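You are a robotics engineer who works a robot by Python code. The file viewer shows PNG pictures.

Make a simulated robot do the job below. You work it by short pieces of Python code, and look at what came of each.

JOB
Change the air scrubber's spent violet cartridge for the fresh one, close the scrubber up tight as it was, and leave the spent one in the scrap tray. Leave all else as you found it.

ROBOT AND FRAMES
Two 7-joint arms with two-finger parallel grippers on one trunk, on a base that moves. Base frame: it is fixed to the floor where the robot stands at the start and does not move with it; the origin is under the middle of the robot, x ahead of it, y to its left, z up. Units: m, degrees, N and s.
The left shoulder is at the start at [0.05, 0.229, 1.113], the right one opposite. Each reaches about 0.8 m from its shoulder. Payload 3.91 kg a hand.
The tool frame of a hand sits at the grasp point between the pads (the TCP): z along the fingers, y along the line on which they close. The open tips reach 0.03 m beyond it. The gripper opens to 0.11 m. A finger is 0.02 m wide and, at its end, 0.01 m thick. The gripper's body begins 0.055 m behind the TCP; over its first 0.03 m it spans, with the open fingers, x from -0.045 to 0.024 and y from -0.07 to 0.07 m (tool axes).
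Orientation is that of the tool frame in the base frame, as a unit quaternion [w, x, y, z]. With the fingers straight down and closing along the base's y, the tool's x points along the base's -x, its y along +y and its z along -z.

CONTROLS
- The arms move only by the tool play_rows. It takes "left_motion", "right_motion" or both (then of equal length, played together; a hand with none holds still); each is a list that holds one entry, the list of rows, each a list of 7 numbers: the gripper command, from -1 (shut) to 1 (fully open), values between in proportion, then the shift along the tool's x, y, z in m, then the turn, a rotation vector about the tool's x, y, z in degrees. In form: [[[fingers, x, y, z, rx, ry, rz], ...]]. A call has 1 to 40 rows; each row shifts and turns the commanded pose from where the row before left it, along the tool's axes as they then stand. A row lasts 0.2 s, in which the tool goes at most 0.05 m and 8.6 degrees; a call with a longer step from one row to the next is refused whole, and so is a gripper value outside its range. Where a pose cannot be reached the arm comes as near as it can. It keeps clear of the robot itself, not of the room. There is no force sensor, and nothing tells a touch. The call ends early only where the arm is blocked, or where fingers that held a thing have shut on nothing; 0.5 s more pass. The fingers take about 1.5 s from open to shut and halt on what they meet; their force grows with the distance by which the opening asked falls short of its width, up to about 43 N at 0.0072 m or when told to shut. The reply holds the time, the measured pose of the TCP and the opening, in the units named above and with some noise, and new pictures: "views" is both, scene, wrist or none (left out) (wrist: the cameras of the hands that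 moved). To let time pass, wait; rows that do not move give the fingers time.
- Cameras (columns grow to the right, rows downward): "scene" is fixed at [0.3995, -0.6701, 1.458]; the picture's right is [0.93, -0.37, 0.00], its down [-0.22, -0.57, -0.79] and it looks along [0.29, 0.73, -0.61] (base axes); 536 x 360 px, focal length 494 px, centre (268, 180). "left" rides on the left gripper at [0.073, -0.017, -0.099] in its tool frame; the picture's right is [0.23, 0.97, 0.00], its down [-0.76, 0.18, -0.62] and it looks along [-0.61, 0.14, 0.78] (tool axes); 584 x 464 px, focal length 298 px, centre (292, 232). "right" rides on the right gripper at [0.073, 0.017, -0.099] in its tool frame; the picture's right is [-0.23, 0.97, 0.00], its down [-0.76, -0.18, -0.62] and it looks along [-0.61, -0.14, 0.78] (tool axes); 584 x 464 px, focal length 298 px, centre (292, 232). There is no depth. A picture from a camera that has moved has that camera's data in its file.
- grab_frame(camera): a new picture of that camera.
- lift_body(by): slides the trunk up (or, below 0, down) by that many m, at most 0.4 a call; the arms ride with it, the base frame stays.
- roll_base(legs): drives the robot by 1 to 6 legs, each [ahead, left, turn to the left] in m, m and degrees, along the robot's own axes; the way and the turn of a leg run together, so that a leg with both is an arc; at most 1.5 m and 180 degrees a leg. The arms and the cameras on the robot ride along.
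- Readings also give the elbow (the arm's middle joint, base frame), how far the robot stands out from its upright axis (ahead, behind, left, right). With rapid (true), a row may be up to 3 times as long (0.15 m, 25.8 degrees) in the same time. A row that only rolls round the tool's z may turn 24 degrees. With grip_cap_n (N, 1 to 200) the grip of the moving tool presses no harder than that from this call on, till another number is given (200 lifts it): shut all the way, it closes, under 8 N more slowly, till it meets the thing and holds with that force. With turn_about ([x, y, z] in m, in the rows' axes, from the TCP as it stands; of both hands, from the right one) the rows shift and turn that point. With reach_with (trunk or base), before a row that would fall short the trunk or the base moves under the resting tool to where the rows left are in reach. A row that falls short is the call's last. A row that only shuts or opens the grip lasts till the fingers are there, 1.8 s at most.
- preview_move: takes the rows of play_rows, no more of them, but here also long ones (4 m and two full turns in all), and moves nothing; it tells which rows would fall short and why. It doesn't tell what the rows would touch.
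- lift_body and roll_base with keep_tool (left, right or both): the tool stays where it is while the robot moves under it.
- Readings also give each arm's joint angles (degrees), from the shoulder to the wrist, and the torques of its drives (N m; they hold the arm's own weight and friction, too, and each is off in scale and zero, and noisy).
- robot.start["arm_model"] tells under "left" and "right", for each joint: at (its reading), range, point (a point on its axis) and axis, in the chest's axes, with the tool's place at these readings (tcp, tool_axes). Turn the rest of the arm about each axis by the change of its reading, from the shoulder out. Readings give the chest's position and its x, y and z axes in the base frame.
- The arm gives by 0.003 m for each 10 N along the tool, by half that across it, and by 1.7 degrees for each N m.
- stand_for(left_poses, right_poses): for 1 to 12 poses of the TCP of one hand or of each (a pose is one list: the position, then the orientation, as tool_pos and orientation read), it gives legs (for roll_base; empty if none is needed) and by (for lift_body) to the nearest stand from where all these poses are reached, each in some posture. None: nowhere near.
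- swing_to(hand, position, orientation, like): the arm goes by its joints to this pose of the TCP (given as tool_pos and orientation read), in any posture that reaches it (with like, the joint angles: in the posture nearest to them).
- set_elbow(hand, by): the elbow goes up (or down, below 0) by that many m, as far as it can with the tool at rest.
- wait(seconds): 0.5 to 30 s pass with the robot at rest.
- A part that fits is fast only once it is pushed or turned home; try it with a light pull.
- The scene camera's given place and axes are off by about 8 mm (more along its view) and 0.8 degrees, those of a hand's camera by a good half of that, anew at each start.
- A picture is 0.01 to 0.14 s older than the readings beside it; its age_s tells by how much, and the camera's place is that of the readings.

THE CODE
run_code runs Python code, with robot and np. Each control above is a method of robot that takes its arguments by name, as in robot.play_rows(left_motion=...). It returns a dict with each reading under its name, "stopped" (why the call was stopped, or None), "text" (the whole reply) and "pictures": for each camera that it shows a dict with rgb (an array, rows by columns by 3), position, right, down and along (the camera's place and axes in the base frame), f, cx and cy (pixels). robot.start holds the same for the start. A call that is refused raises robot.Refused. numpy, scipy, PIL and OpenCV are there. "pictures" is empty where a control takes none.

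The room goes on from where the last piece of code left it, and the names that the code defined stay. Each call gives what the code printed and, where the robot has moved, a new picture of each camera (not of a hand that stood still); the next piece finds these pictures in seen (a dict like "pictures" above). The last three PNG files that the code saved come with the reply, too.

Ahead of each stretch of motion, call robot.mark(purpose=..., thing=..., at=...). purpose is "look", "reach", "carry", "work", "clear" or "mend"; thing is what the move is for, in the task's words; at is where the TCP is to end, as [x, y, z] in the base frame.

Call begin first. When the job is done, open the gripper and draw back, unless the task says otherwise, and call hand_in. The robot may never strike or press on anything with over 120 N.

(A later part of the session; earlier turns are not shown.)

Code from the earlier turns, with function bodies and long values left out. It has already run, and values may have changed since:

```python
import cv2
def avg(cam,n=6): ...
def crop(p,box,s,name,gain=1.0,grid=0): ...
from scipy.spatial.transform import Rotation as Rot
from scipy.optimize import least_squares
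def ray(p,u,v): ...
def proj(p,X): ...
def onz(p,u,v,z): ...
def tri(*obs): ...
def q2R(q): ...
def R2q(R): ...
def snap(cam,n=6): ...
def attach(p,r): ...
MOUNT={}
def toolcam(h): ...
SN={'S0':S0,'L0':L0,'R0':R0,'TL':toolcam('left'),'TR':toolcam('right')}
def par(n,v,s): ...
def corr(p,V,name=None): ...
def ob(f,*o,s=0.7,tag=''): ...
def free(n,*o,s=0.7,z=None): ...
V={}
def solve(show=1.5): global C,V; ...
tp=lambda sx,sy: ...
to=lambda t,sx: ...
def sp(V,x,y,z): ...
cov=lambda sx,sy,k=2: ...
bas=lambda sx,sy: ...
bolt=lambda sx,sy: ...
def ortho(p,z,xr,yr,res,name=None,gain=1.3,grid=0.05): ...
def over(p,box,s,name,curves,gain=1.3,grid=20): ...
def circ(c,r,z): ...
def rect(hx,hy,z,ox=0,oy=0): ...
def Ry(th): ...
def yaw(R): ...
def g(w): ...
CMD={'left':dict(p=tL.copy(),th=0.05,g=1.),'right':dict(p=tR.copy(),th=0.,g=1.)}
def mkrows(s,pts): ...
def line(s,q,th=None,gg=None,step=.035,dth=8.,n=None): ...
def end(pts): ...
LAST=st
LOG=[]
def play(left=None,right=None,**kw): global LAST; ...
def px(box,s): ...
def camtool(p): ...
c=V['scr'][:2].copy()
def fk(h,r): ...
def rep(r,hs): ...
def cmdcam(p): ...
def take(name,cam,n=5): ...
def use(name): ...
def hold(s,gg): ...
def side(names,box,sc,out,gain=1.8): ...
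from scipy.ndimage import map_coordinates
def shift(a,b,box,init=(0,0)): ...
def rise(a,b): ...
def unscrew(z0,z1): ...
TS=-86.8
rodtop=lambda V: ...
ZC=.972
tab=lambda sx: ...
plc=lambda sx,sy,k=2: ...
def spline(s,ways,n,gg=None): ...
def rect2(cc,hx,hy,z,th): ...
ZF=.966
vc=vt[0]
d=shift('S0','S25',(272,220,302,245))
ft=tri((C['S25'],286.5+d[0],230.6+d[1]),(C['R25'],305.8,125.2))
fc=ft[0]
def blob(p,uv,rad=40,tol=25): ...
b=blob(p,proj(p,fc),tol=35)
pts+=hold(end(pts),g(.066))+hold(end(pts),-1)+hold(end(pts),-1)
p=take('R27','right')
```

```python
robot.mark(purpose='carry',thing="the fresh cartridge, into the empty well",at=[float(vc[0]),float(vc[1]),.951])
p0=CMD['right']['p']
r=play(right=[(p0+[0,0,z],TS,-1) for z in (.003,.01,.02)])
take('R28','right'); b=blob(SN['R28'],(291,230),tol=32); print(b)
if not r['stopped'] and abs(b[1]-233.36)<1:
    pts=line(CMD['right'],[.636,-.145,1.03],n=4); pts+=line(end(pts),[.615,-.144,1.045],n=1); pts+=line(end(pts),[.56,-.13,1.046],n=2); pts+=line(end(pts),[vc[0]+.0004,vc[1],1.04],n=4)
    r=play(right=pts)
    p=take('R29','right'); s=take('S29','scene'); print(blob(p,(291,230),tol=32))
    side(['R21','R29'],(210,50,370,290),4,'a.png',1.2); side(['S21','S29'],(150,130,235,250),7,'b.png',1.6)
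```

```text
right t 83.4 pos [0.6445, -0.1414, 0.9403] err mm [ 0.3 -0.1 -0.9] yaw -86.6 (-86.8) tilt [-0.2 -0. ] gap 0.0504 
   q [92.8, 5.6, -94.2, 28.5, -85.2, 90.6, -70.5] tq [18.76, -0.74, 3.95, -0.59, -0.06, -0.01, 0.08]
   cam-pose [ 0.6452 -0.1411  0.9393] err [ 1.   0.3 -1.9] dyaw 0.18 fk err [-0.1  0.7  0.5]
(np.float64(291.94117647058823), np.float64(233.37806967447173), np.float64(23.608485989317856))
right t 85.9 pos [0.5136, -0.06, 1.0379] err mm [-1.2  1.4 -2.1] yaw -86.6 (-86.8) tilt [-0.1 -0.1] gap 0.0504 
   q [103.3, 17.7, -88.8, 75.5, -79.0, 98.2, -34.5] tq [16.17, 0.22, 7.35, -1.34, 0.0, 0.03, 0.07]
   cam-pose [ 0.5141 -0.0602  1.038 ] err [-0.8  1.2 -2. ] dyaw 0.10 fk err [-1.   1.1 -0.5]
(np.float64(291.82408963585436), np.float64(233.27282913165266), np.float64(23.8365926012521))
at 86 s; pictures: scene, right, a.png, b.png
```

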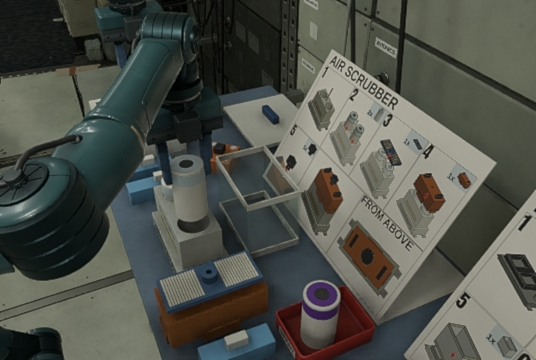

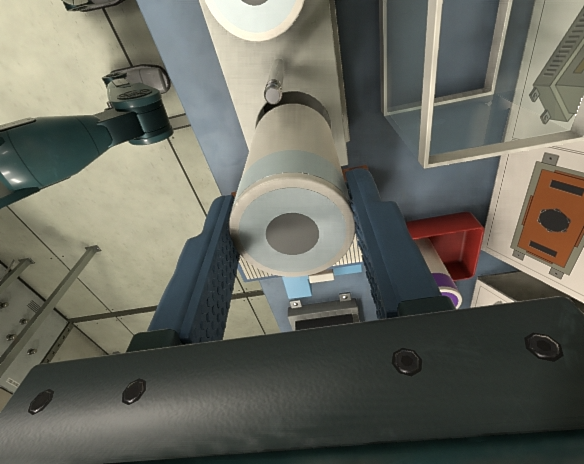

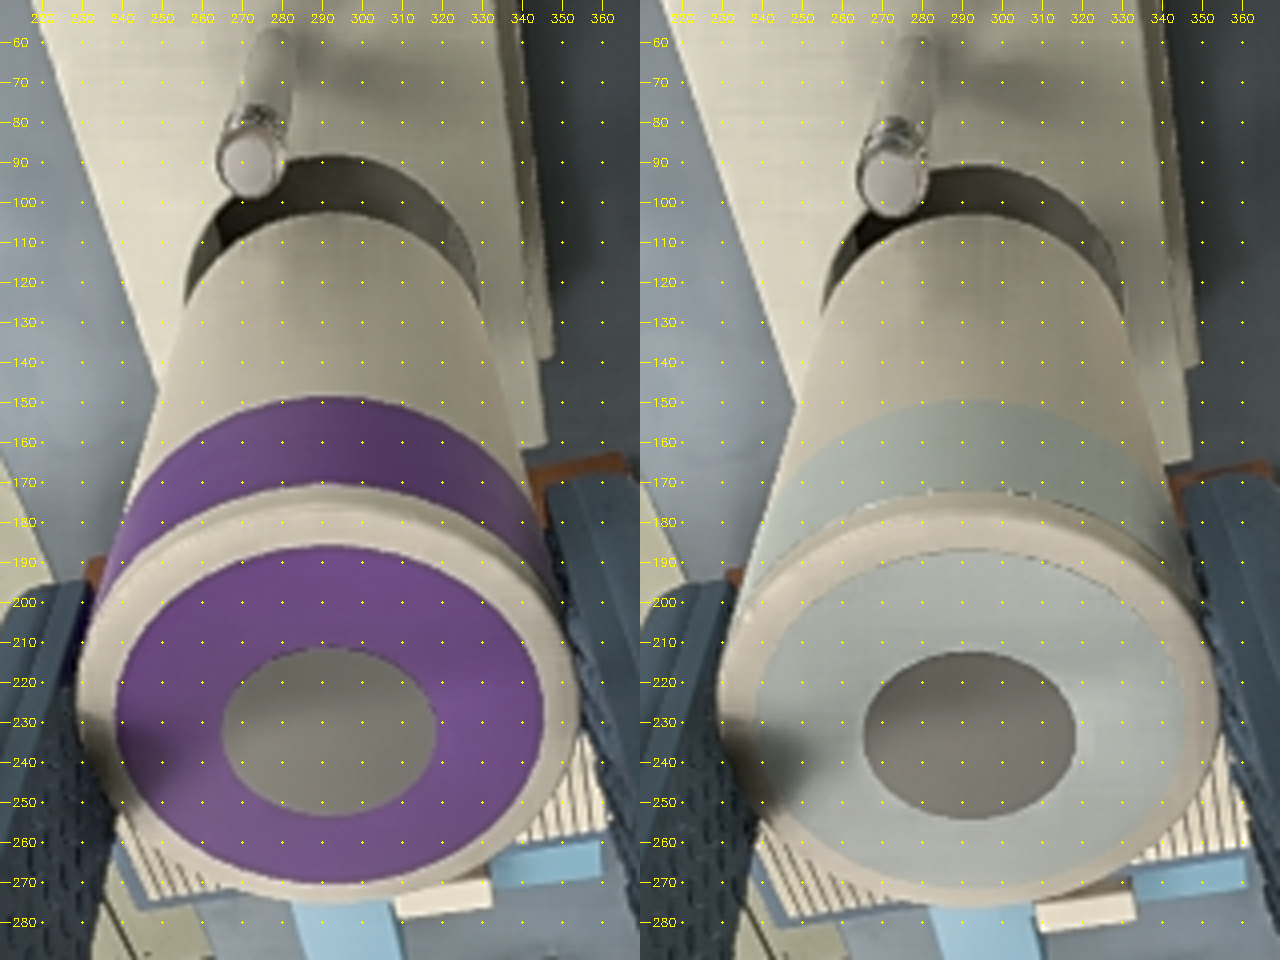

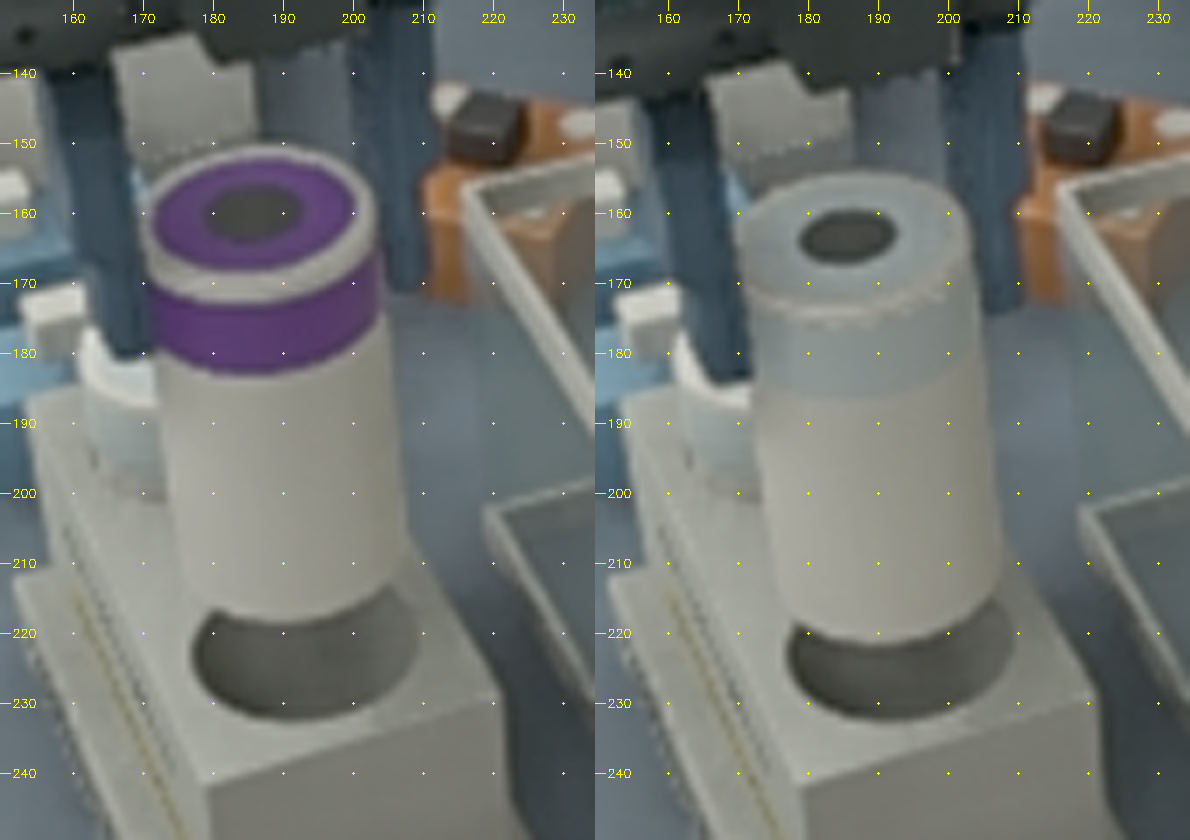

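```python
def align(a,b,patches,init=(0,0,0),rot=True):
    A,B=C[a],C[b]; out=np.r_[np.array(init,float),0]
    for sg in (2.,.8):
        Ia=cv2.GaussianBlur(A['rgb'].astype(np.float32).mean(2),(0,0),sg); Ib=cv2.GaussianBlur(B['rgb'].astype(np.float32).mean(2),(0,0),sg)
        D=[]
        for (x0,y0,x1,y1),z in patches:
            Y,X=np.mgrid[y0:y1,x0:x1]; d=A['along']+A['right']*((X+.5-A['cx'])/A['f'])[...,None]+A['down']*((Y+.5-A['cy'])/A['f'])[...,None]
            W=A['position']+d*((z-A['position'][2])/d[...,2])[...,None]; v=Ia[y0:y1,x0:x1].ravel(); D.append((W.reshape(-1,3),(v-v.mean())/v.std()))
        t0=SN[b]['cmd'][B['cam']]['p']
        def res(t):
            o=[]; Q=Rot.from_euler('z',t[3] if rot else 0,degrees=True).as_matrix()
            for W,v in D:
                uv=proj(B,(W-t[:3]*1e-3-t0)@Q+t0); w=map_coordinates(Ib,[uv[:,1],uv[:,0]],order=1,mode='nearest').astype(float); o.append(((w-w.mean())/w.std()-v)/np.sqrt(len(v))*30)
            return np.concatenate(o+[[t[3]*.01]])
        def jac(t): return np.stack([(res(t+e*.05)-res(t-e*.05))/.1 for e in np.eye(4)],1)
        o=least_squares(res,out,jac,loss='soft_l1',f_scale=.2); out=o.x
    return out.round(2),round(o.cost,1)
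print(align('R21','R29',[((215,3,305,45),.9455),((262,80,283,97),.9866),((286,82,312,98),.9174),((415,120,490,168),.9447)]))
print(align('R19','R21',[((205,3,305,45),.9455),((255,92,276,110),.9866),((424,100,500,180),.9447)]))
print(align('R19','R29',[((205,3,305,45),.9455),((255,92,276,110),.9866),((424,100,500,180),.9447)]))
def fitcirc(p,pts,z):
    W=np.array([onz(p,u,v,z)[:2] for u,v in pts]); o=least_squares(lambda x:np.linalg.norm(W-x[:2],axis=1)-x[2],[*W.mean(0),.026]); return o.x
cs=[circ(vc,.0268,.9174)]
over(C['S25'],(165,200,220,245),14,'b.png',cs,1.6,10)
over(C['R21'],(240,70,345,150),8,'a.png',cs+[circ(vc+[.0004,0,0],.0257,1.044-.1)],1.2,10)
```

```text
(array([-0.42,  0.29, -2.25, -0.08]), np.float64(80.8))
(array([-0.81,  0.62,  0.14,  0.57]), np.float64(132.4))
(array([-1.26,  0.95, -2.15,  0.46]), np.float64(154.8))
at 86 s; pictures: b.png, a.png
```

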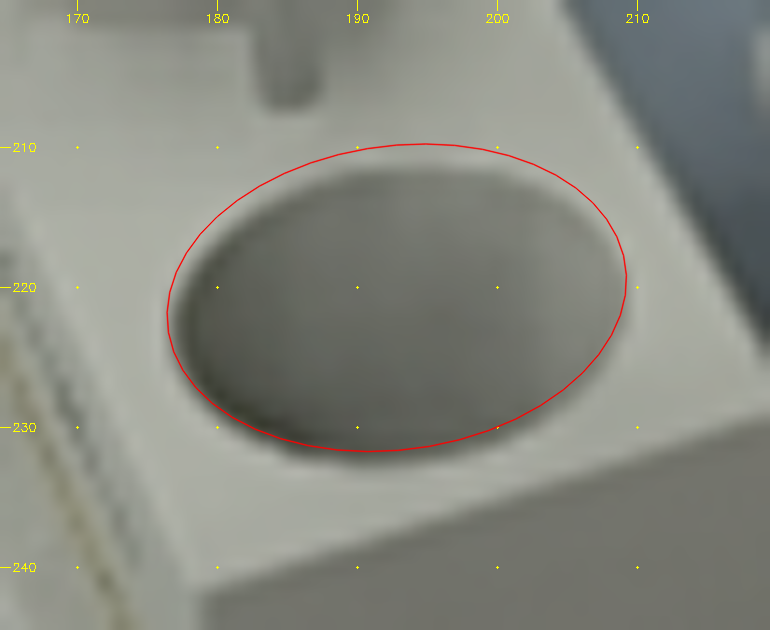

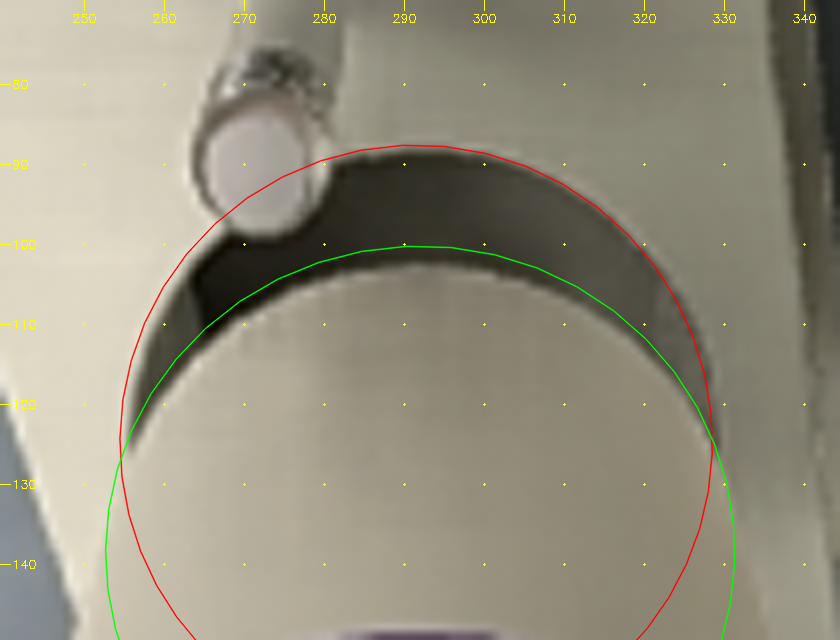

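```python
w=CMD['right']['p'][:2]+[.0012,-.0006]
pts=[(np.r_[w,z],TS,-1) for z in (1.031,1.024,1.019,1.014,1.008)]
r=play(right=pts)
take('R30','right'); print(blob(SN['R30'],(291,230),tol=32))
if not r['stopped'] and r['right_tool_pos'][2]<1.0105 and abs(blob(SN['R30'],(291,230),tol=32)[1]-233.3)<2:
    pts=line(CMD['right'],np.r_[w,.96],n=4); pts+=line(end(pts),np.r_[w,.9495],n=3)
    r=play(right=pts)
    take('R31','right'); take('S31','scene'); print(blob(SN['R31'],(291,230),tol=32))
    side(['R20','R31'],(210,50,370,290),4,'a.png',1.2); side(['S20','S31'],(150,160,235,250),7,'b.png',1.6)
```

```text
right t 87.2 pos [0.5151, -0.0614, 1.0059] err mm [-0.9  0.6 -2.1] yaw -86.6 (-86.8) tilt [-0.2  0.1] gap 0.0504 
   q [100.3, 18.3, -90.1, 76.9, -80.9, 95.4, -34.3] tq [16.39, 0.57, 7.39, -1.49, -0.31, -0.02, 0.07]
   cam-pose [ 0.5152 -0.0617  1.007 ] err [-0.8  0.2 -1. ] dyaw 0.20 fk err [-0.7  1.1 -0.6]
(np.float64(291.8314479638009), np.float64(233.19570135746605), np.float64(23.722813466638858))
right t 88.9 pos [0.5154, -0.0612, 0.9516] err mm [-0.6  0.8  2.1] yaw -86.6 (-86.8) tilt [-0.2 -0. ] gap 0.0504 
   q [96.3, 18.9, -94.2, 79.0, -83.6, 89.1, -33.5] tq [14.68, 0.36, 6.36, -1.53, -0.72, -0.14, 0.06]
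   cam-pose [ 0.5162 -0.0615  0.9501] err [0.2 0.4 0.6] dyaw 0.19 fk err [-0.5  1.6  1. ]
(np.float64(292.0625), np.float64(233.1697247706422), np.float64(23.56124872549269))
at 89 s; pictures: scene, right, a.png, b.png
```

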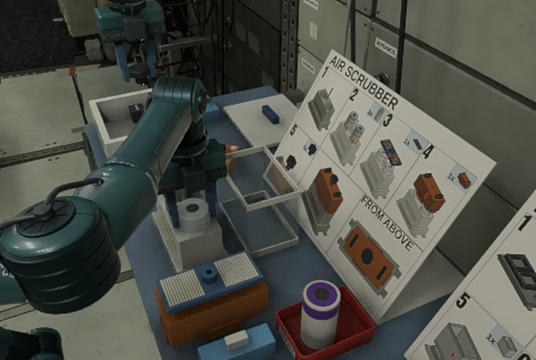

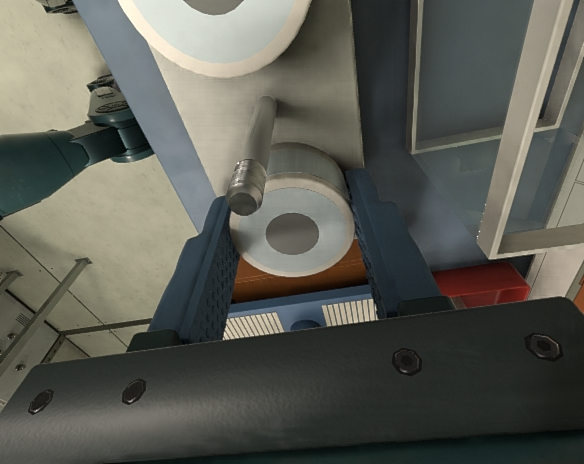

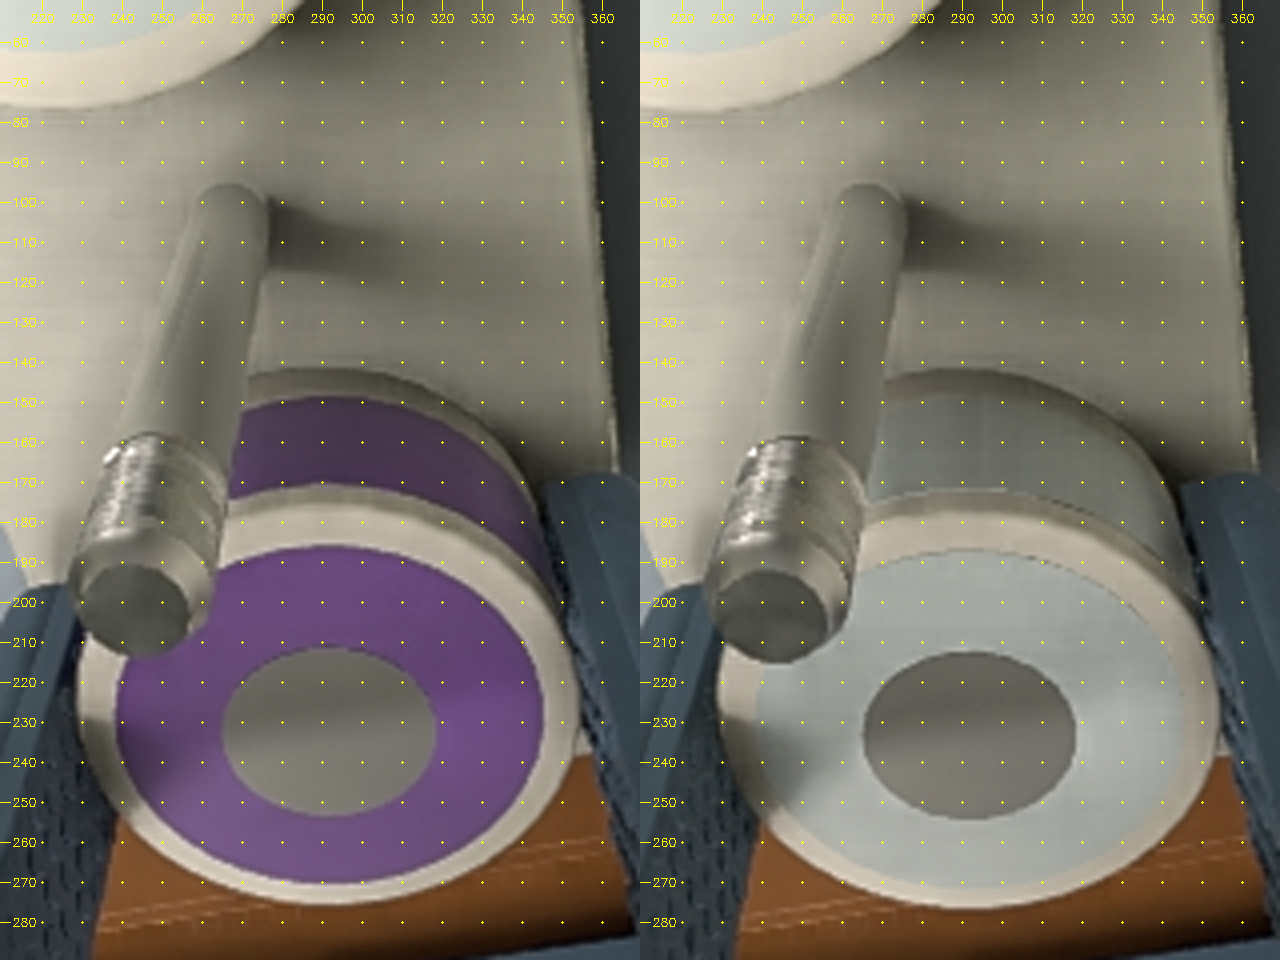

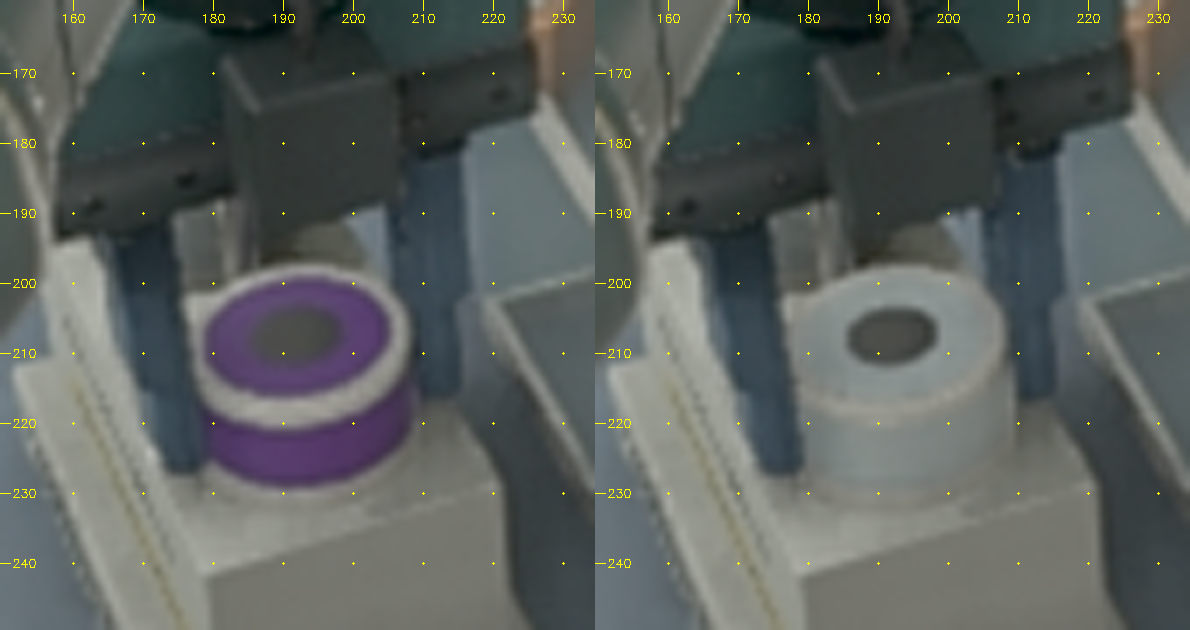

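```python
CMD['right']['p']=CMD['right']['p']+[-.0006,.0008,-.0006]; CMD['right']['th']+=.15
robot.mark(purpose='reach',thing="the filter plate",at=[.506,-.1838,.9215])
q=CMD['right']['p']
pts=hold(CMD['right'],g(.078)); pts+=line(end(pts),[q[0],q[1],1.0],n=2); pts+=line(end(pts),[.508,-.16,.995],TS+66,n=8); pts+=line(end(pts),[.506,-.1838,.955],TS+90,n=3)
r=play(right=pts)
p=take('R32','right'); take('S32','scene')
SN['R18']['cmd']['right']=dict(p=np.array([.506,-.1838,.9215]),th=TS+90,g=-1); cmdcam(SN['R18']); C['R18']=corr(SN['R18'],V)
PLP=[((175,70,335,200),.9085),((262,195,322,262),.9225)]
print(align('R18','R32',PLP))
over(p,(100,0,500,330),3,'a.png',[rect2([.506,-.1838],.073,.031,.9085,3.2)],1.2)
```

```text
right t 92.7 pos [0.5066, -0.1839, 0.9548] err mm [ 0.6 -0.1 -0.2] yaw 3.1 (3.2) tilt [ 0.3 -0.2] gap 0.0781 
   q [94.4, 38.6, -90.3, 90.3, -86.9, 92.3, -131.3] tq [13.77, -0.05, 6.79, -0.03, -0.12, -0.04, 0.07]
   cam-pose [ 0.5054 -0.1849  0.9548] err [-0.6 -1.1 -0.2] dyaw -0.08 fk err [0.2 0.1 0.4]
(array([ 0.02, -1.01, -0.55, -0.18]), np.float64(106.9))
at 93 s; pictures: scene, right, a.png
```

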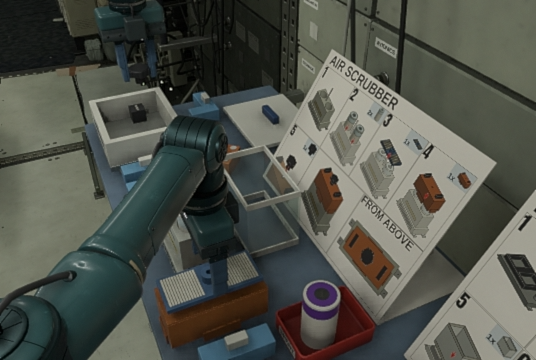

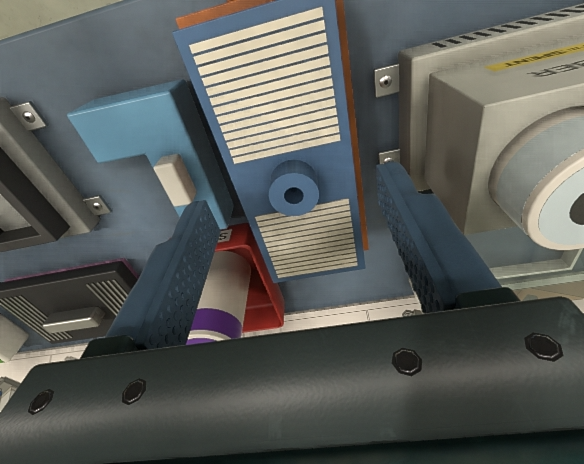

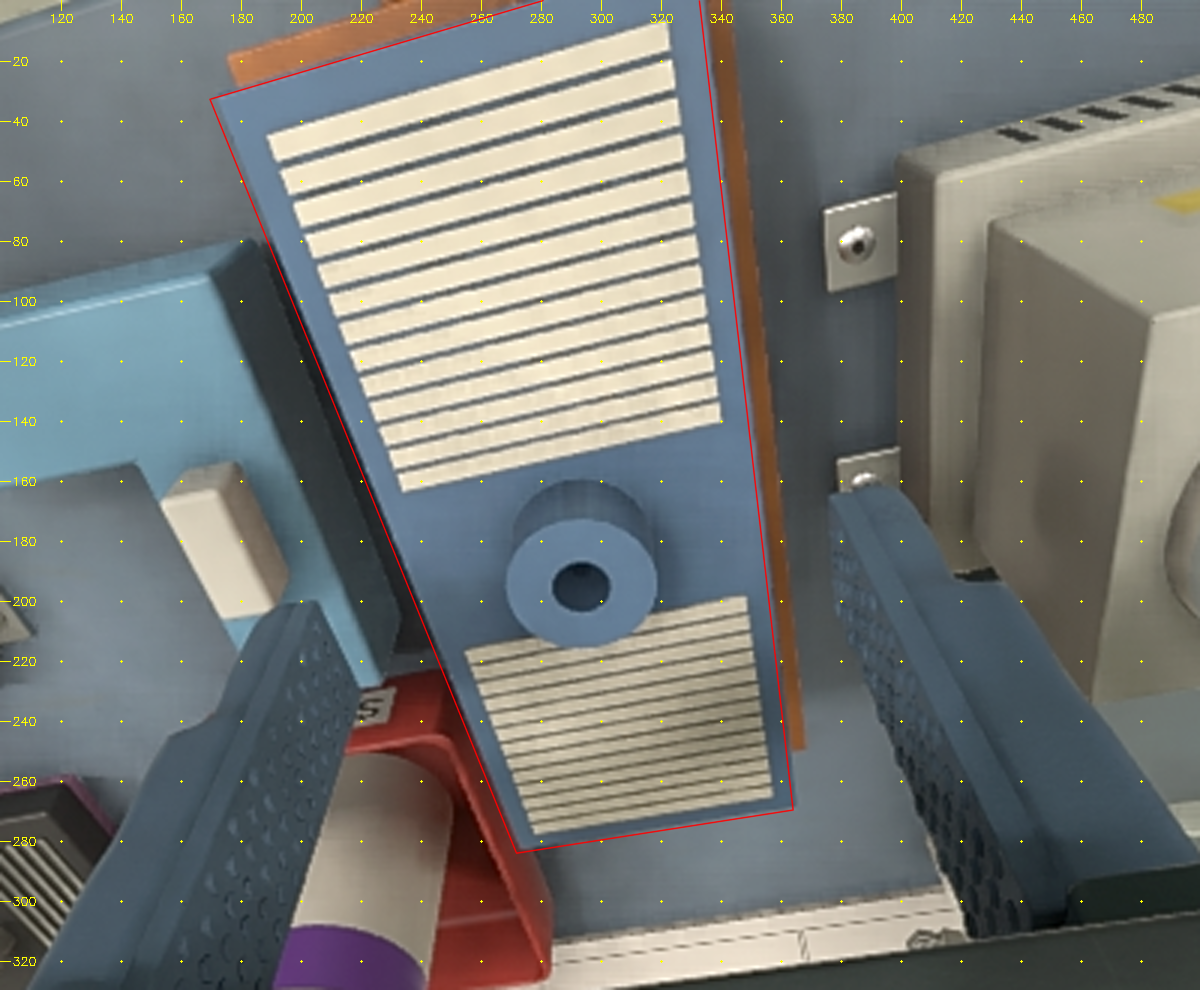

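```python
pts=line(CMD['right'],[.506,-.1828,.9222],TS+90.1,g(.074),n=3); pts+=hold(end(pts),g(.074))+hold(end(pts),-1)
r=play(right=pts)
take('R33','right'); print('in hand',shift('R16','R33',(220,130,345,200)))
robot.mark(purpose='carry',thing="the filter plate, back onto the stud",at=[float(c[0]),float(c[1]),ZF])
q=CMD['right']['p']
pts=[(q+[0,0,z],TS+90,-1) for z in (.004,.02)]; pts+=line(end(pts),[.506,-.17,1.02],TS+66,n=3); pts+=line(end(pts),[c[0]+.0003,c[1]-.0005,1.022],TS,n=9)
if .058<r['right_finger_gap']<.063:
    r=play(right=pts)
    take('R34','right'); take('S34','scene'); print('in hand',shift('R16','R34',(220,130,345,200)))
    side(['R17','R34'],(100,0,520,330),1.8,'a.png',1.2); side(['S17','S34'],(140,130,235,250),7,'b.png',1.6)
```

```text
right t 94.7 pos [0.506, -0.1829, 0.9223] err mm [ 0.  -0.1  0.1] yaw 3.1 (3.3) tilt [ 0.2 -0.2] gap 0.0613 
   q [91.1, 38.6, -91.7, 90.7, -89.4, 89.0, -131.0] tq [14.31, -0.46, 6.98, -0.03, -0.06, 0.05, 0.11]
   cam-pose [ 0.5058 -0.1836  0.921 ] err [-0.2 -0.8 -1.2] dyaw -0.26 fk err [-0.7  0.2 -1. ]
in hand [0.1638 1.9347 0.846 ]
right t 98.0 pos [0.5115, -0.0197, 1.022] err mm [-0.4  0.1  0. ] yaw -87.2 (-86.8) tilt [0.1 0.1] gap 0.0613 
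   q [102.0, 11.8, -89.9, 72.5, -79.6, 95.8, -31.6] tq [15.18, 0.52, 6.77, -0.67, -0.15, -0.08, 0.08]
   cam-pose [ 0.5118 -0.0195  1.0213] err [-0.1  0.3 -0.7] dyaw -0.31 fk err [-0.1 -0.5 -1.1]
in hand [0.2694 1.9784 0.9938]
at 98 s; pictures: scene, right, a.png, b.png
```

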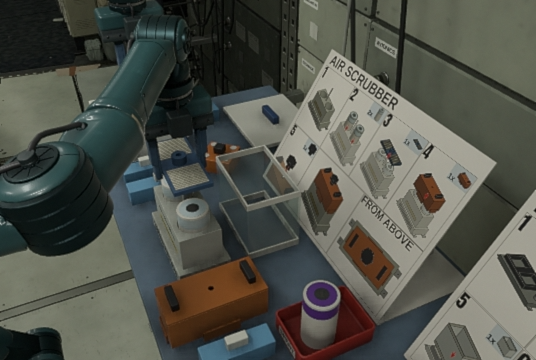

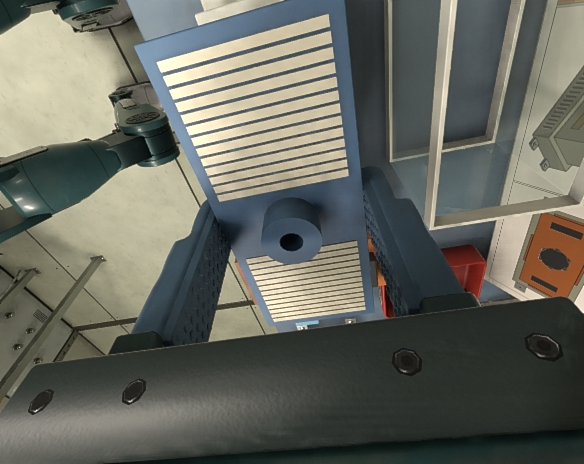

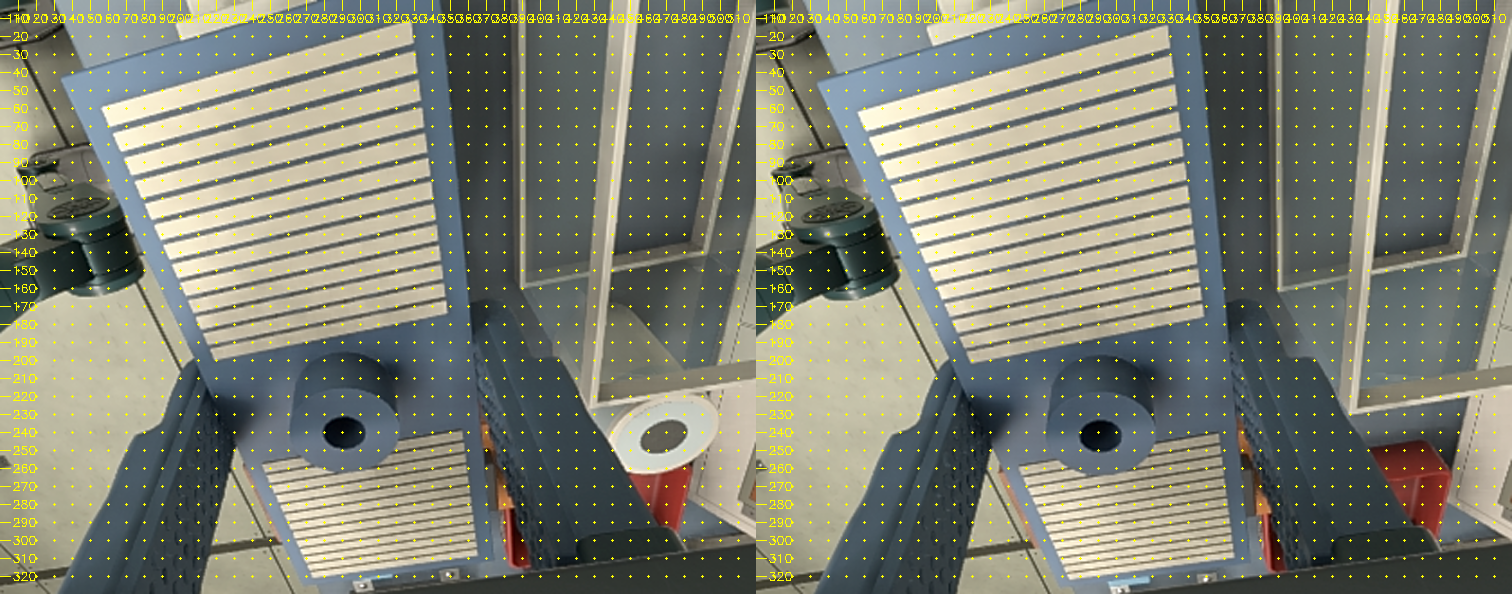

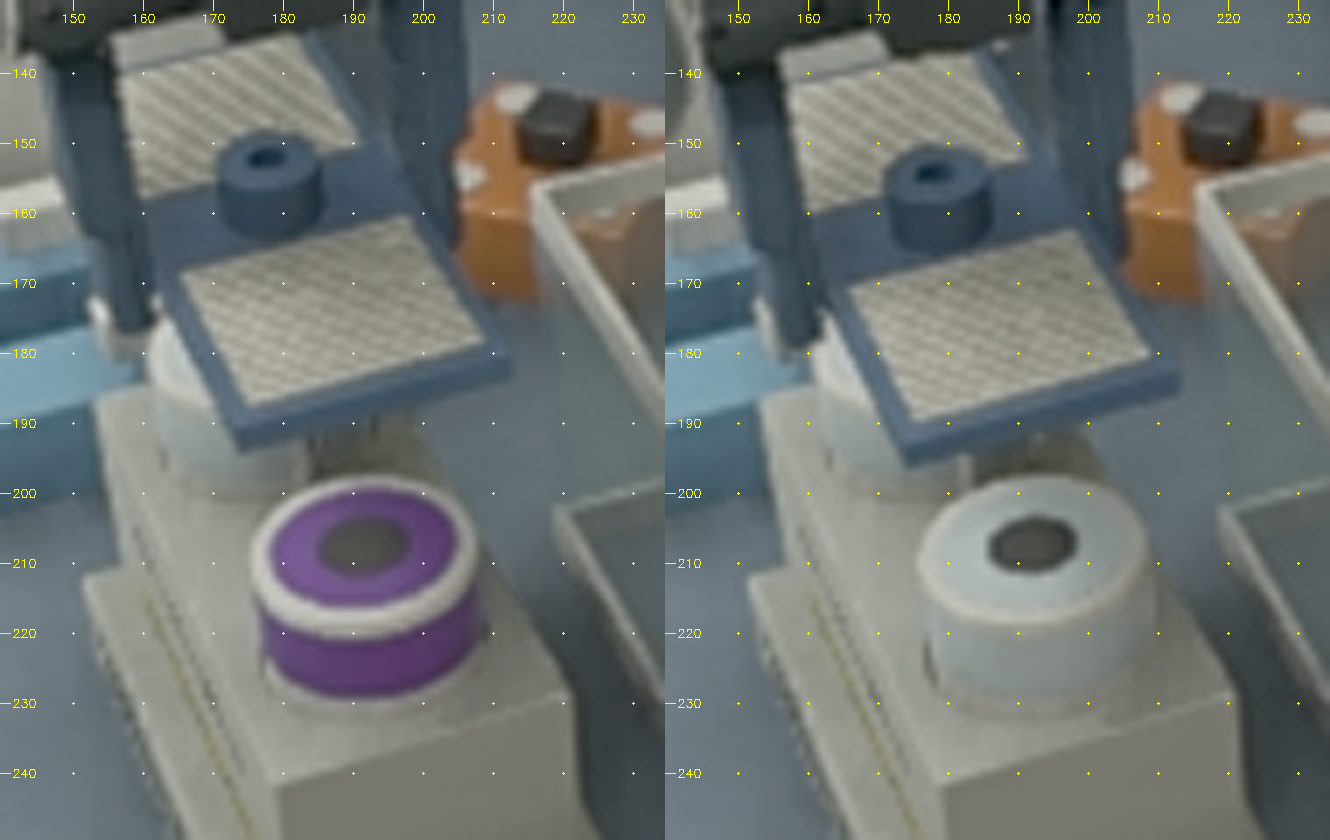

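```python
GP=[((383,140,420,166),.828),((470,130,500,150),.828),((422,205,440,231),.9447),((425,20,460,110),.9447),((192,2,235,17),.9174)]
print('hand 17->34',align('R17','R34',GP))
print('hand 17->15',align('R17','R15',GP[:2]+GP[3:]))
print('hand 17->16',align('R17','R16',GP))
print('plate 17->34',align('R17','R34',[((175,70,335,200),.953+.06),((262,195,322,262),.967+.06),((250,262,368,318),.953+.06)],init=(0,0,4)))
print('scene',shift('S17','S34',(168,146,188,166),(0,2)),'expected',proj(C['S17'],[c[0],c[1],1.02-.004])-proj(C['S17'],[c[0],c[1],1.02]))
print('scene 15->34',shift('S15','S34',(173,182,192,195),(-3,-28)),'expected',proj(C['S17'],[c[0],c[1],.96+.056])-proj(C['S17'],[c[0],c[1],.96]))
print('scene 16->17',shift('S16','S17',(173,182,192,195),(-3,-30)),'expected',proj(C['S17'],[c[0],c[1],.96+.06])-proj(C['S17'],[c[0],c[1],.96]))
```

```text
hand 17->34 (array([ 0.04,  1.13,  0.31, -0.23]), np.float64(89.1))
hand 17->15 (array([0.43, 1.04, 0.78, 0.  ]), np.float64(66.6))
hand 17->16 (array([ 0.84,  0.04,  0.52, -0.08]), np.float64(225.4))
plate 17->34 (array([-0.27,  1.12,  3.69, -0.04]), np.float64(24.2))
scene [0.2553 2.0268 1.0081] expected [0.2739 2.0751]
scene 15->34 [ -4.1962 -27.6334   1.4026] expected [ -3.6632 -27.755 ]
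scene 16->17 [ -4.6183 -29.4176   1.0144] expected [ -3.937  -29.8301]
at 98 s; pictures: none, as the robot has not moved
```

```python
w=CMD['right']['p'][:2]+[.0003,0]; TH=TS+.2
pts=[(np.r_[w,z],TH,-1) for z in (1.015,1.010,1.006,1.002,.999)]
r=play(right=pts)
take('R35','right'); d=shift('R34','R35',(220,130,345,200)); print(d)
if not r['stopped'] and r['right_tool_pos'][2]<1.0015 and abs(d[1])<1.5:
    pts=line(CMD['right'],np.r_[w,.975],n=3); pts+=line(end(pts),np.r_[w,.9645],n=3)
    r=play(right=pts)
    take('R36','right'); take('S36','scene'); print(shift('R34','R36',(220,130,345,200)),shift('S16','S36',(173,182,192,195)))
    side(['S16','S36'],(140,150,235,250),7,'b.png',1.6)
```

```text
right t 99.3 pos [0.5121, -0.021, 0.9982] err mm [-0.1 -1.2 -0.8] yaw -86.9 (-86.6) tilt [0.2 0.2] gap 0.0613 
   q [100.6, 12.2, -92.1, 73.6, -80.1, 92.8, -31.6] tq [15.34, -0.35, 6.68, -1.24, -0.17, 0.02, 0.07]
   cam-pose [ 0.5125 -0.0219  0.9985] err [ 0.3 -2.1 -0.5] dyaw -0.26 fk err [ 1.2 -1.3 -0.1]
[ 0.0099 -0.0051  1.0283]
right t 100.6 pos [0.5133, -0.0207, 0.9656] err mm [ 1.1 -0.9  1.1] yaw -86.8 (-86.6) tilt [0.2 0.1] gap 0.0613 
   q [97.8, 12.5, -93.7, 74.9, -82.3, 89.9, -31.1] tq [14.16, 1.02, 5.24, -1.49, -0.64, 0.32, 0.13]
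   cam-pose [ 0.5132 -0.0199  0.9662] err [ 1.  -0.1  1.7] dyaw -0.16 fk err [ 0.9 -0.8  2.7]
[-0.0071 -0.0038  0.9905] [-0.0072 -0.1585  1.0118]
at 101 s; pictures: scene, right, b.png
```

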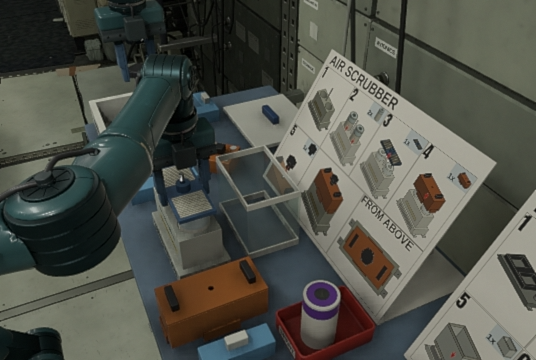

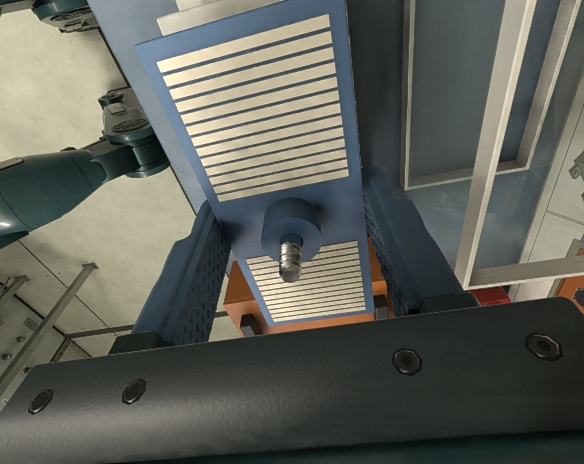

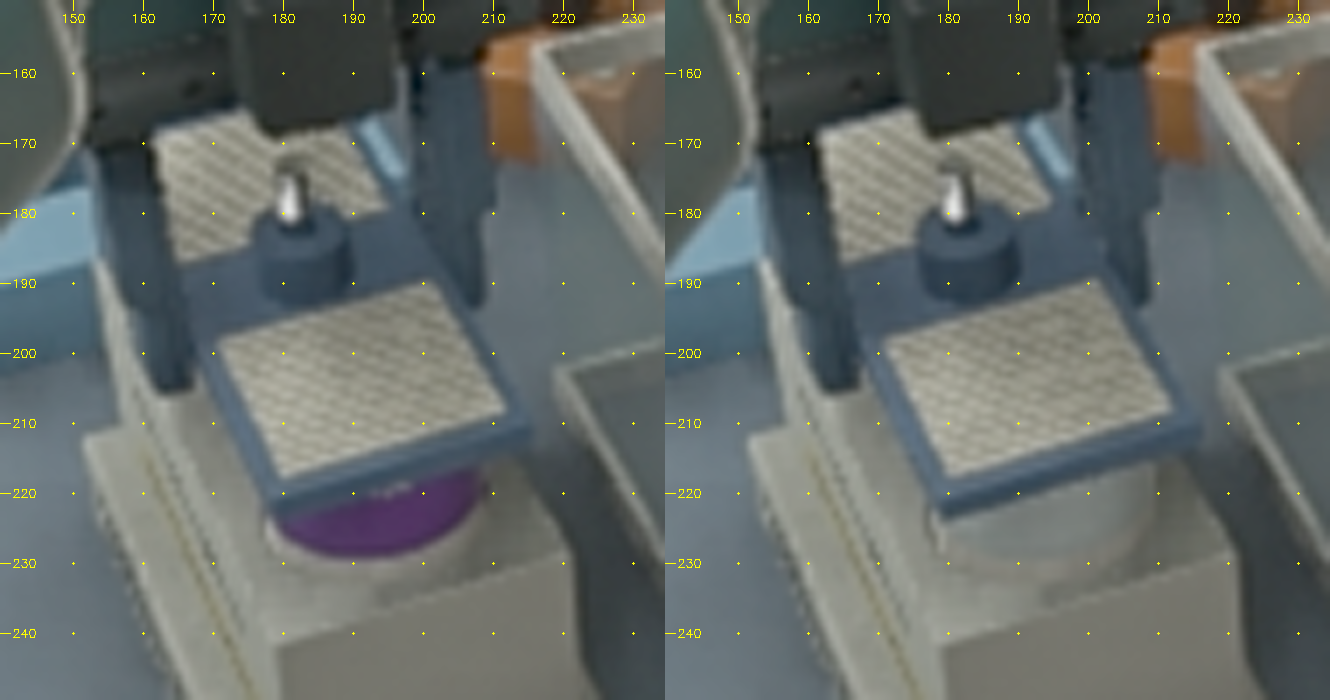

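```python
CMD['right']['th']-=.25
robot.mark(purpose='reach',thing="the scrubber's cover",at=[.5063,-.1828,.884])
q=CMD['right']['p']
pts=hold(CMD['right'],g(.088)); pts+=line(end(pts),[q[0],q[1],1.015],n=2); pts+=line(end(pts),[.507,-.165,1.005],TS+66,n=8); pts+=line(end(pts),[.506,-.1828,.94],TS+90,n=3)
r=play(right=pts)
p=take('R37','right'); take('S37','scene')
SN['R14']['cmd']['right']=dict(p=np.array([.506,-.1828,.884]),th=TS+90,g=-1); cmdcam(SN['R14']); C['R14']=corr(SN['R14'],V)
CVP=lambda z:[((160,95,325,135),z+.013),((272,228,310,258),z),((75,22,120,60),z)]
print(align('R14','R37',CVP(.885)))
over(p,(100,0,500,330),3,'a.png',[rect2([.506,-.1828],.078,.036,.885,3.2)],1.2)
```

```text
right t 104.3 pos [0.507, -0.184, 0.9388] err mm [ 1.  -1.2 -1.2] yaw 3.4 (3.2) tilt [0.5 0. ] gap 0.0883 
   q [93.5, 38.7, -91.9, 90.3, -87.6, 90.0, -132.0] tq [14.3, -0.28, 7.03, 0.01, -0.1, 0.08, 0.17]
   cam-pose [ 0.5075 -0.1844  0.9388] err [ 1.5 -1.6 -1.2] dyaw 0.35 fk err [ 2.2 -2.3  0.7]
(array([ 0.92, -1.63, -1.72,  0.51]), np.float64(126.5))
at 104 s; pictures: scene, right, a.png
```

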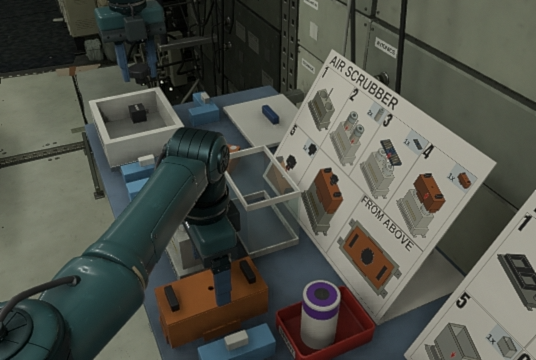

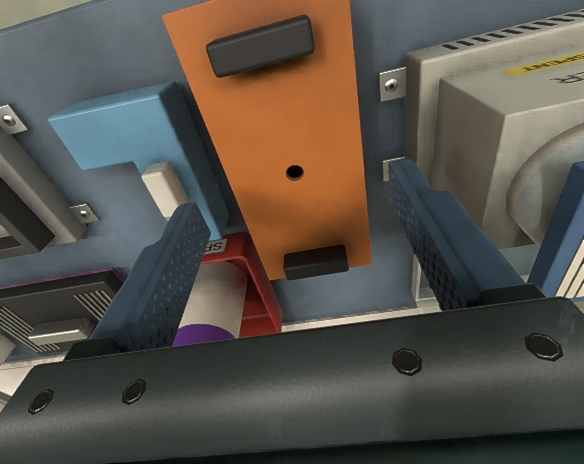

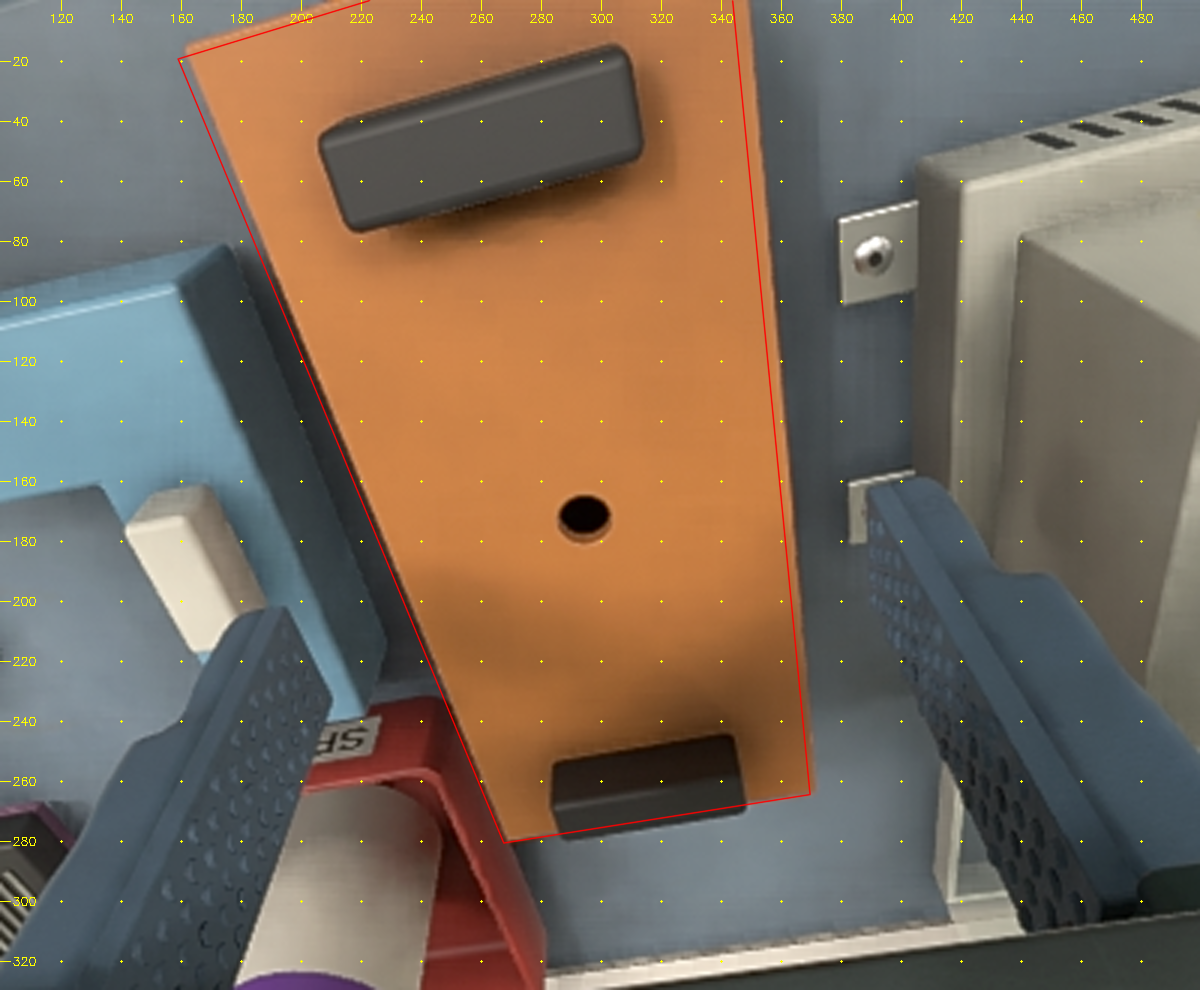

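```python
def tilt(h):
    p=dict(robot.grab_frame(camera=h)['pictures'][h]); A=np.stack([p['right'],p['down'],p['along']],1)@MOUNT[h][1].T
    a=np.degrees(A[:2,2]); b=np.degrees(q2R(LAST[h+'_orientation'])[:2,2]); print('tilt',a,b); return (a+b)/2
def mkrows(s,pts):
    rows=[];p=s['p'];th=s['th']
    for q,t,gg in pts:
        d=Ry(th).T@(np.array(q)-p); rows.append([float(gg),*map(float,d),0.,0.,float(-(t-th))]); p=np.array(q);th=t
    if 'fix' in s:
        w=Ry(s['th']).T@np.array([-s['fix'][1],s['fix'][0],0]); rows[0][4]=float(w[0]); rows[0][5]=float(w[1])
    return rows
CMD['right']['fix']=tilt('right')*.9
CMD['right']['p']=CMD['right']['p']+[.0011,-.0016,-.001]; CMD['right']['th']+=.3
pts=line(CMD['right'],[.506,-.1828,.8842],TS+90,g(.086),n=4); pts+=hold(end(pts),g(.086))+hold(end(pts),-1)
r=play(right=pts)
take('R38','right'); print('in hand',shift('R13','R38',(140,25,330,140)),shift('R13','R38',(272,228,310,258)))
robot.mark(purpose='carry',thing="the scrubber's cover, back onto the scrubber",at=[float(c[0]),float(c[1]),ZC])
q=CMD['right']['p']
pts=[(q+[0,0,z],TS+90,-1) for z in (.004,.025)]; pts+=line(end(pts),[.506,-.1828,1.01],n=3); pts+=line(end(pts),[.506,-.17,1.068],TS+66,n=3); pts+=line(end(pts),[c[0]+.0005,c[1],1.068],TS,n=9)
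if .068<r['right_finger_gap']<.073:
    r=play(right=pts)
    take('R39','right'); take('S39','scene'); print('in hand',shift('R13','R39',(140,25,330,140)),shift('R13','R39',(272,228,310,258))); tilt('right')
    side(['S13','S39'],(135,100,235,260),6,'b.png',1.6)
```

```text
tilt [0.4339 0.0142] [0.4579 0.0137]
right t 106.5 pos [0.504, -0.1843, 0.8854] err mm [-2.  -1.5  1.2] yaw 2.9 (3.2) tilt [-0.1  0.1] gap 0.0716 
   q [88.1, 38.4, -94.0, 90.1, -91.3, 84.8, -131.1] tq [14.36, -0.49, 7.0, -0.1, 0.01, 0.11, 0.06]
   cam-pose [ 0.505  -0.183   0.8855] err [-1.  -0.2  1.3] dyaw -0.31 fk err [-0.4 -0.7  1.7]
in hand [-0.8135  5.0945  0.9392] [ 1.2652 -0.767   0.9928]
right t 110.4 pos [0.513, -0.0185, 1.0677] err mm [ 0.9  0.8 -0.3] yaw -87.1 (-86.8) tilt [0. 0.] gap 0.0716 
   q [107.9, 9.8, -90.4, 67.6, -74.6, 99.1, -33.9] tq [16.3, 0.55, 6.39, -1.16, -0.18, 0.13, 0.14]
   cam-pose [ 0.5136 -0.0182  1.0684] err [1.5 1.1 0.4] dyaw -0.23 fk err [ 1.3 -0.7 -0.2]
in hand [2.8844 3.7799 0.9802] [0.8284 0.3725 0.968 ]
tilt [-0.0414 -0.0195] [0. 0.]
at 110 s; pictures: scene, right, b.png
```

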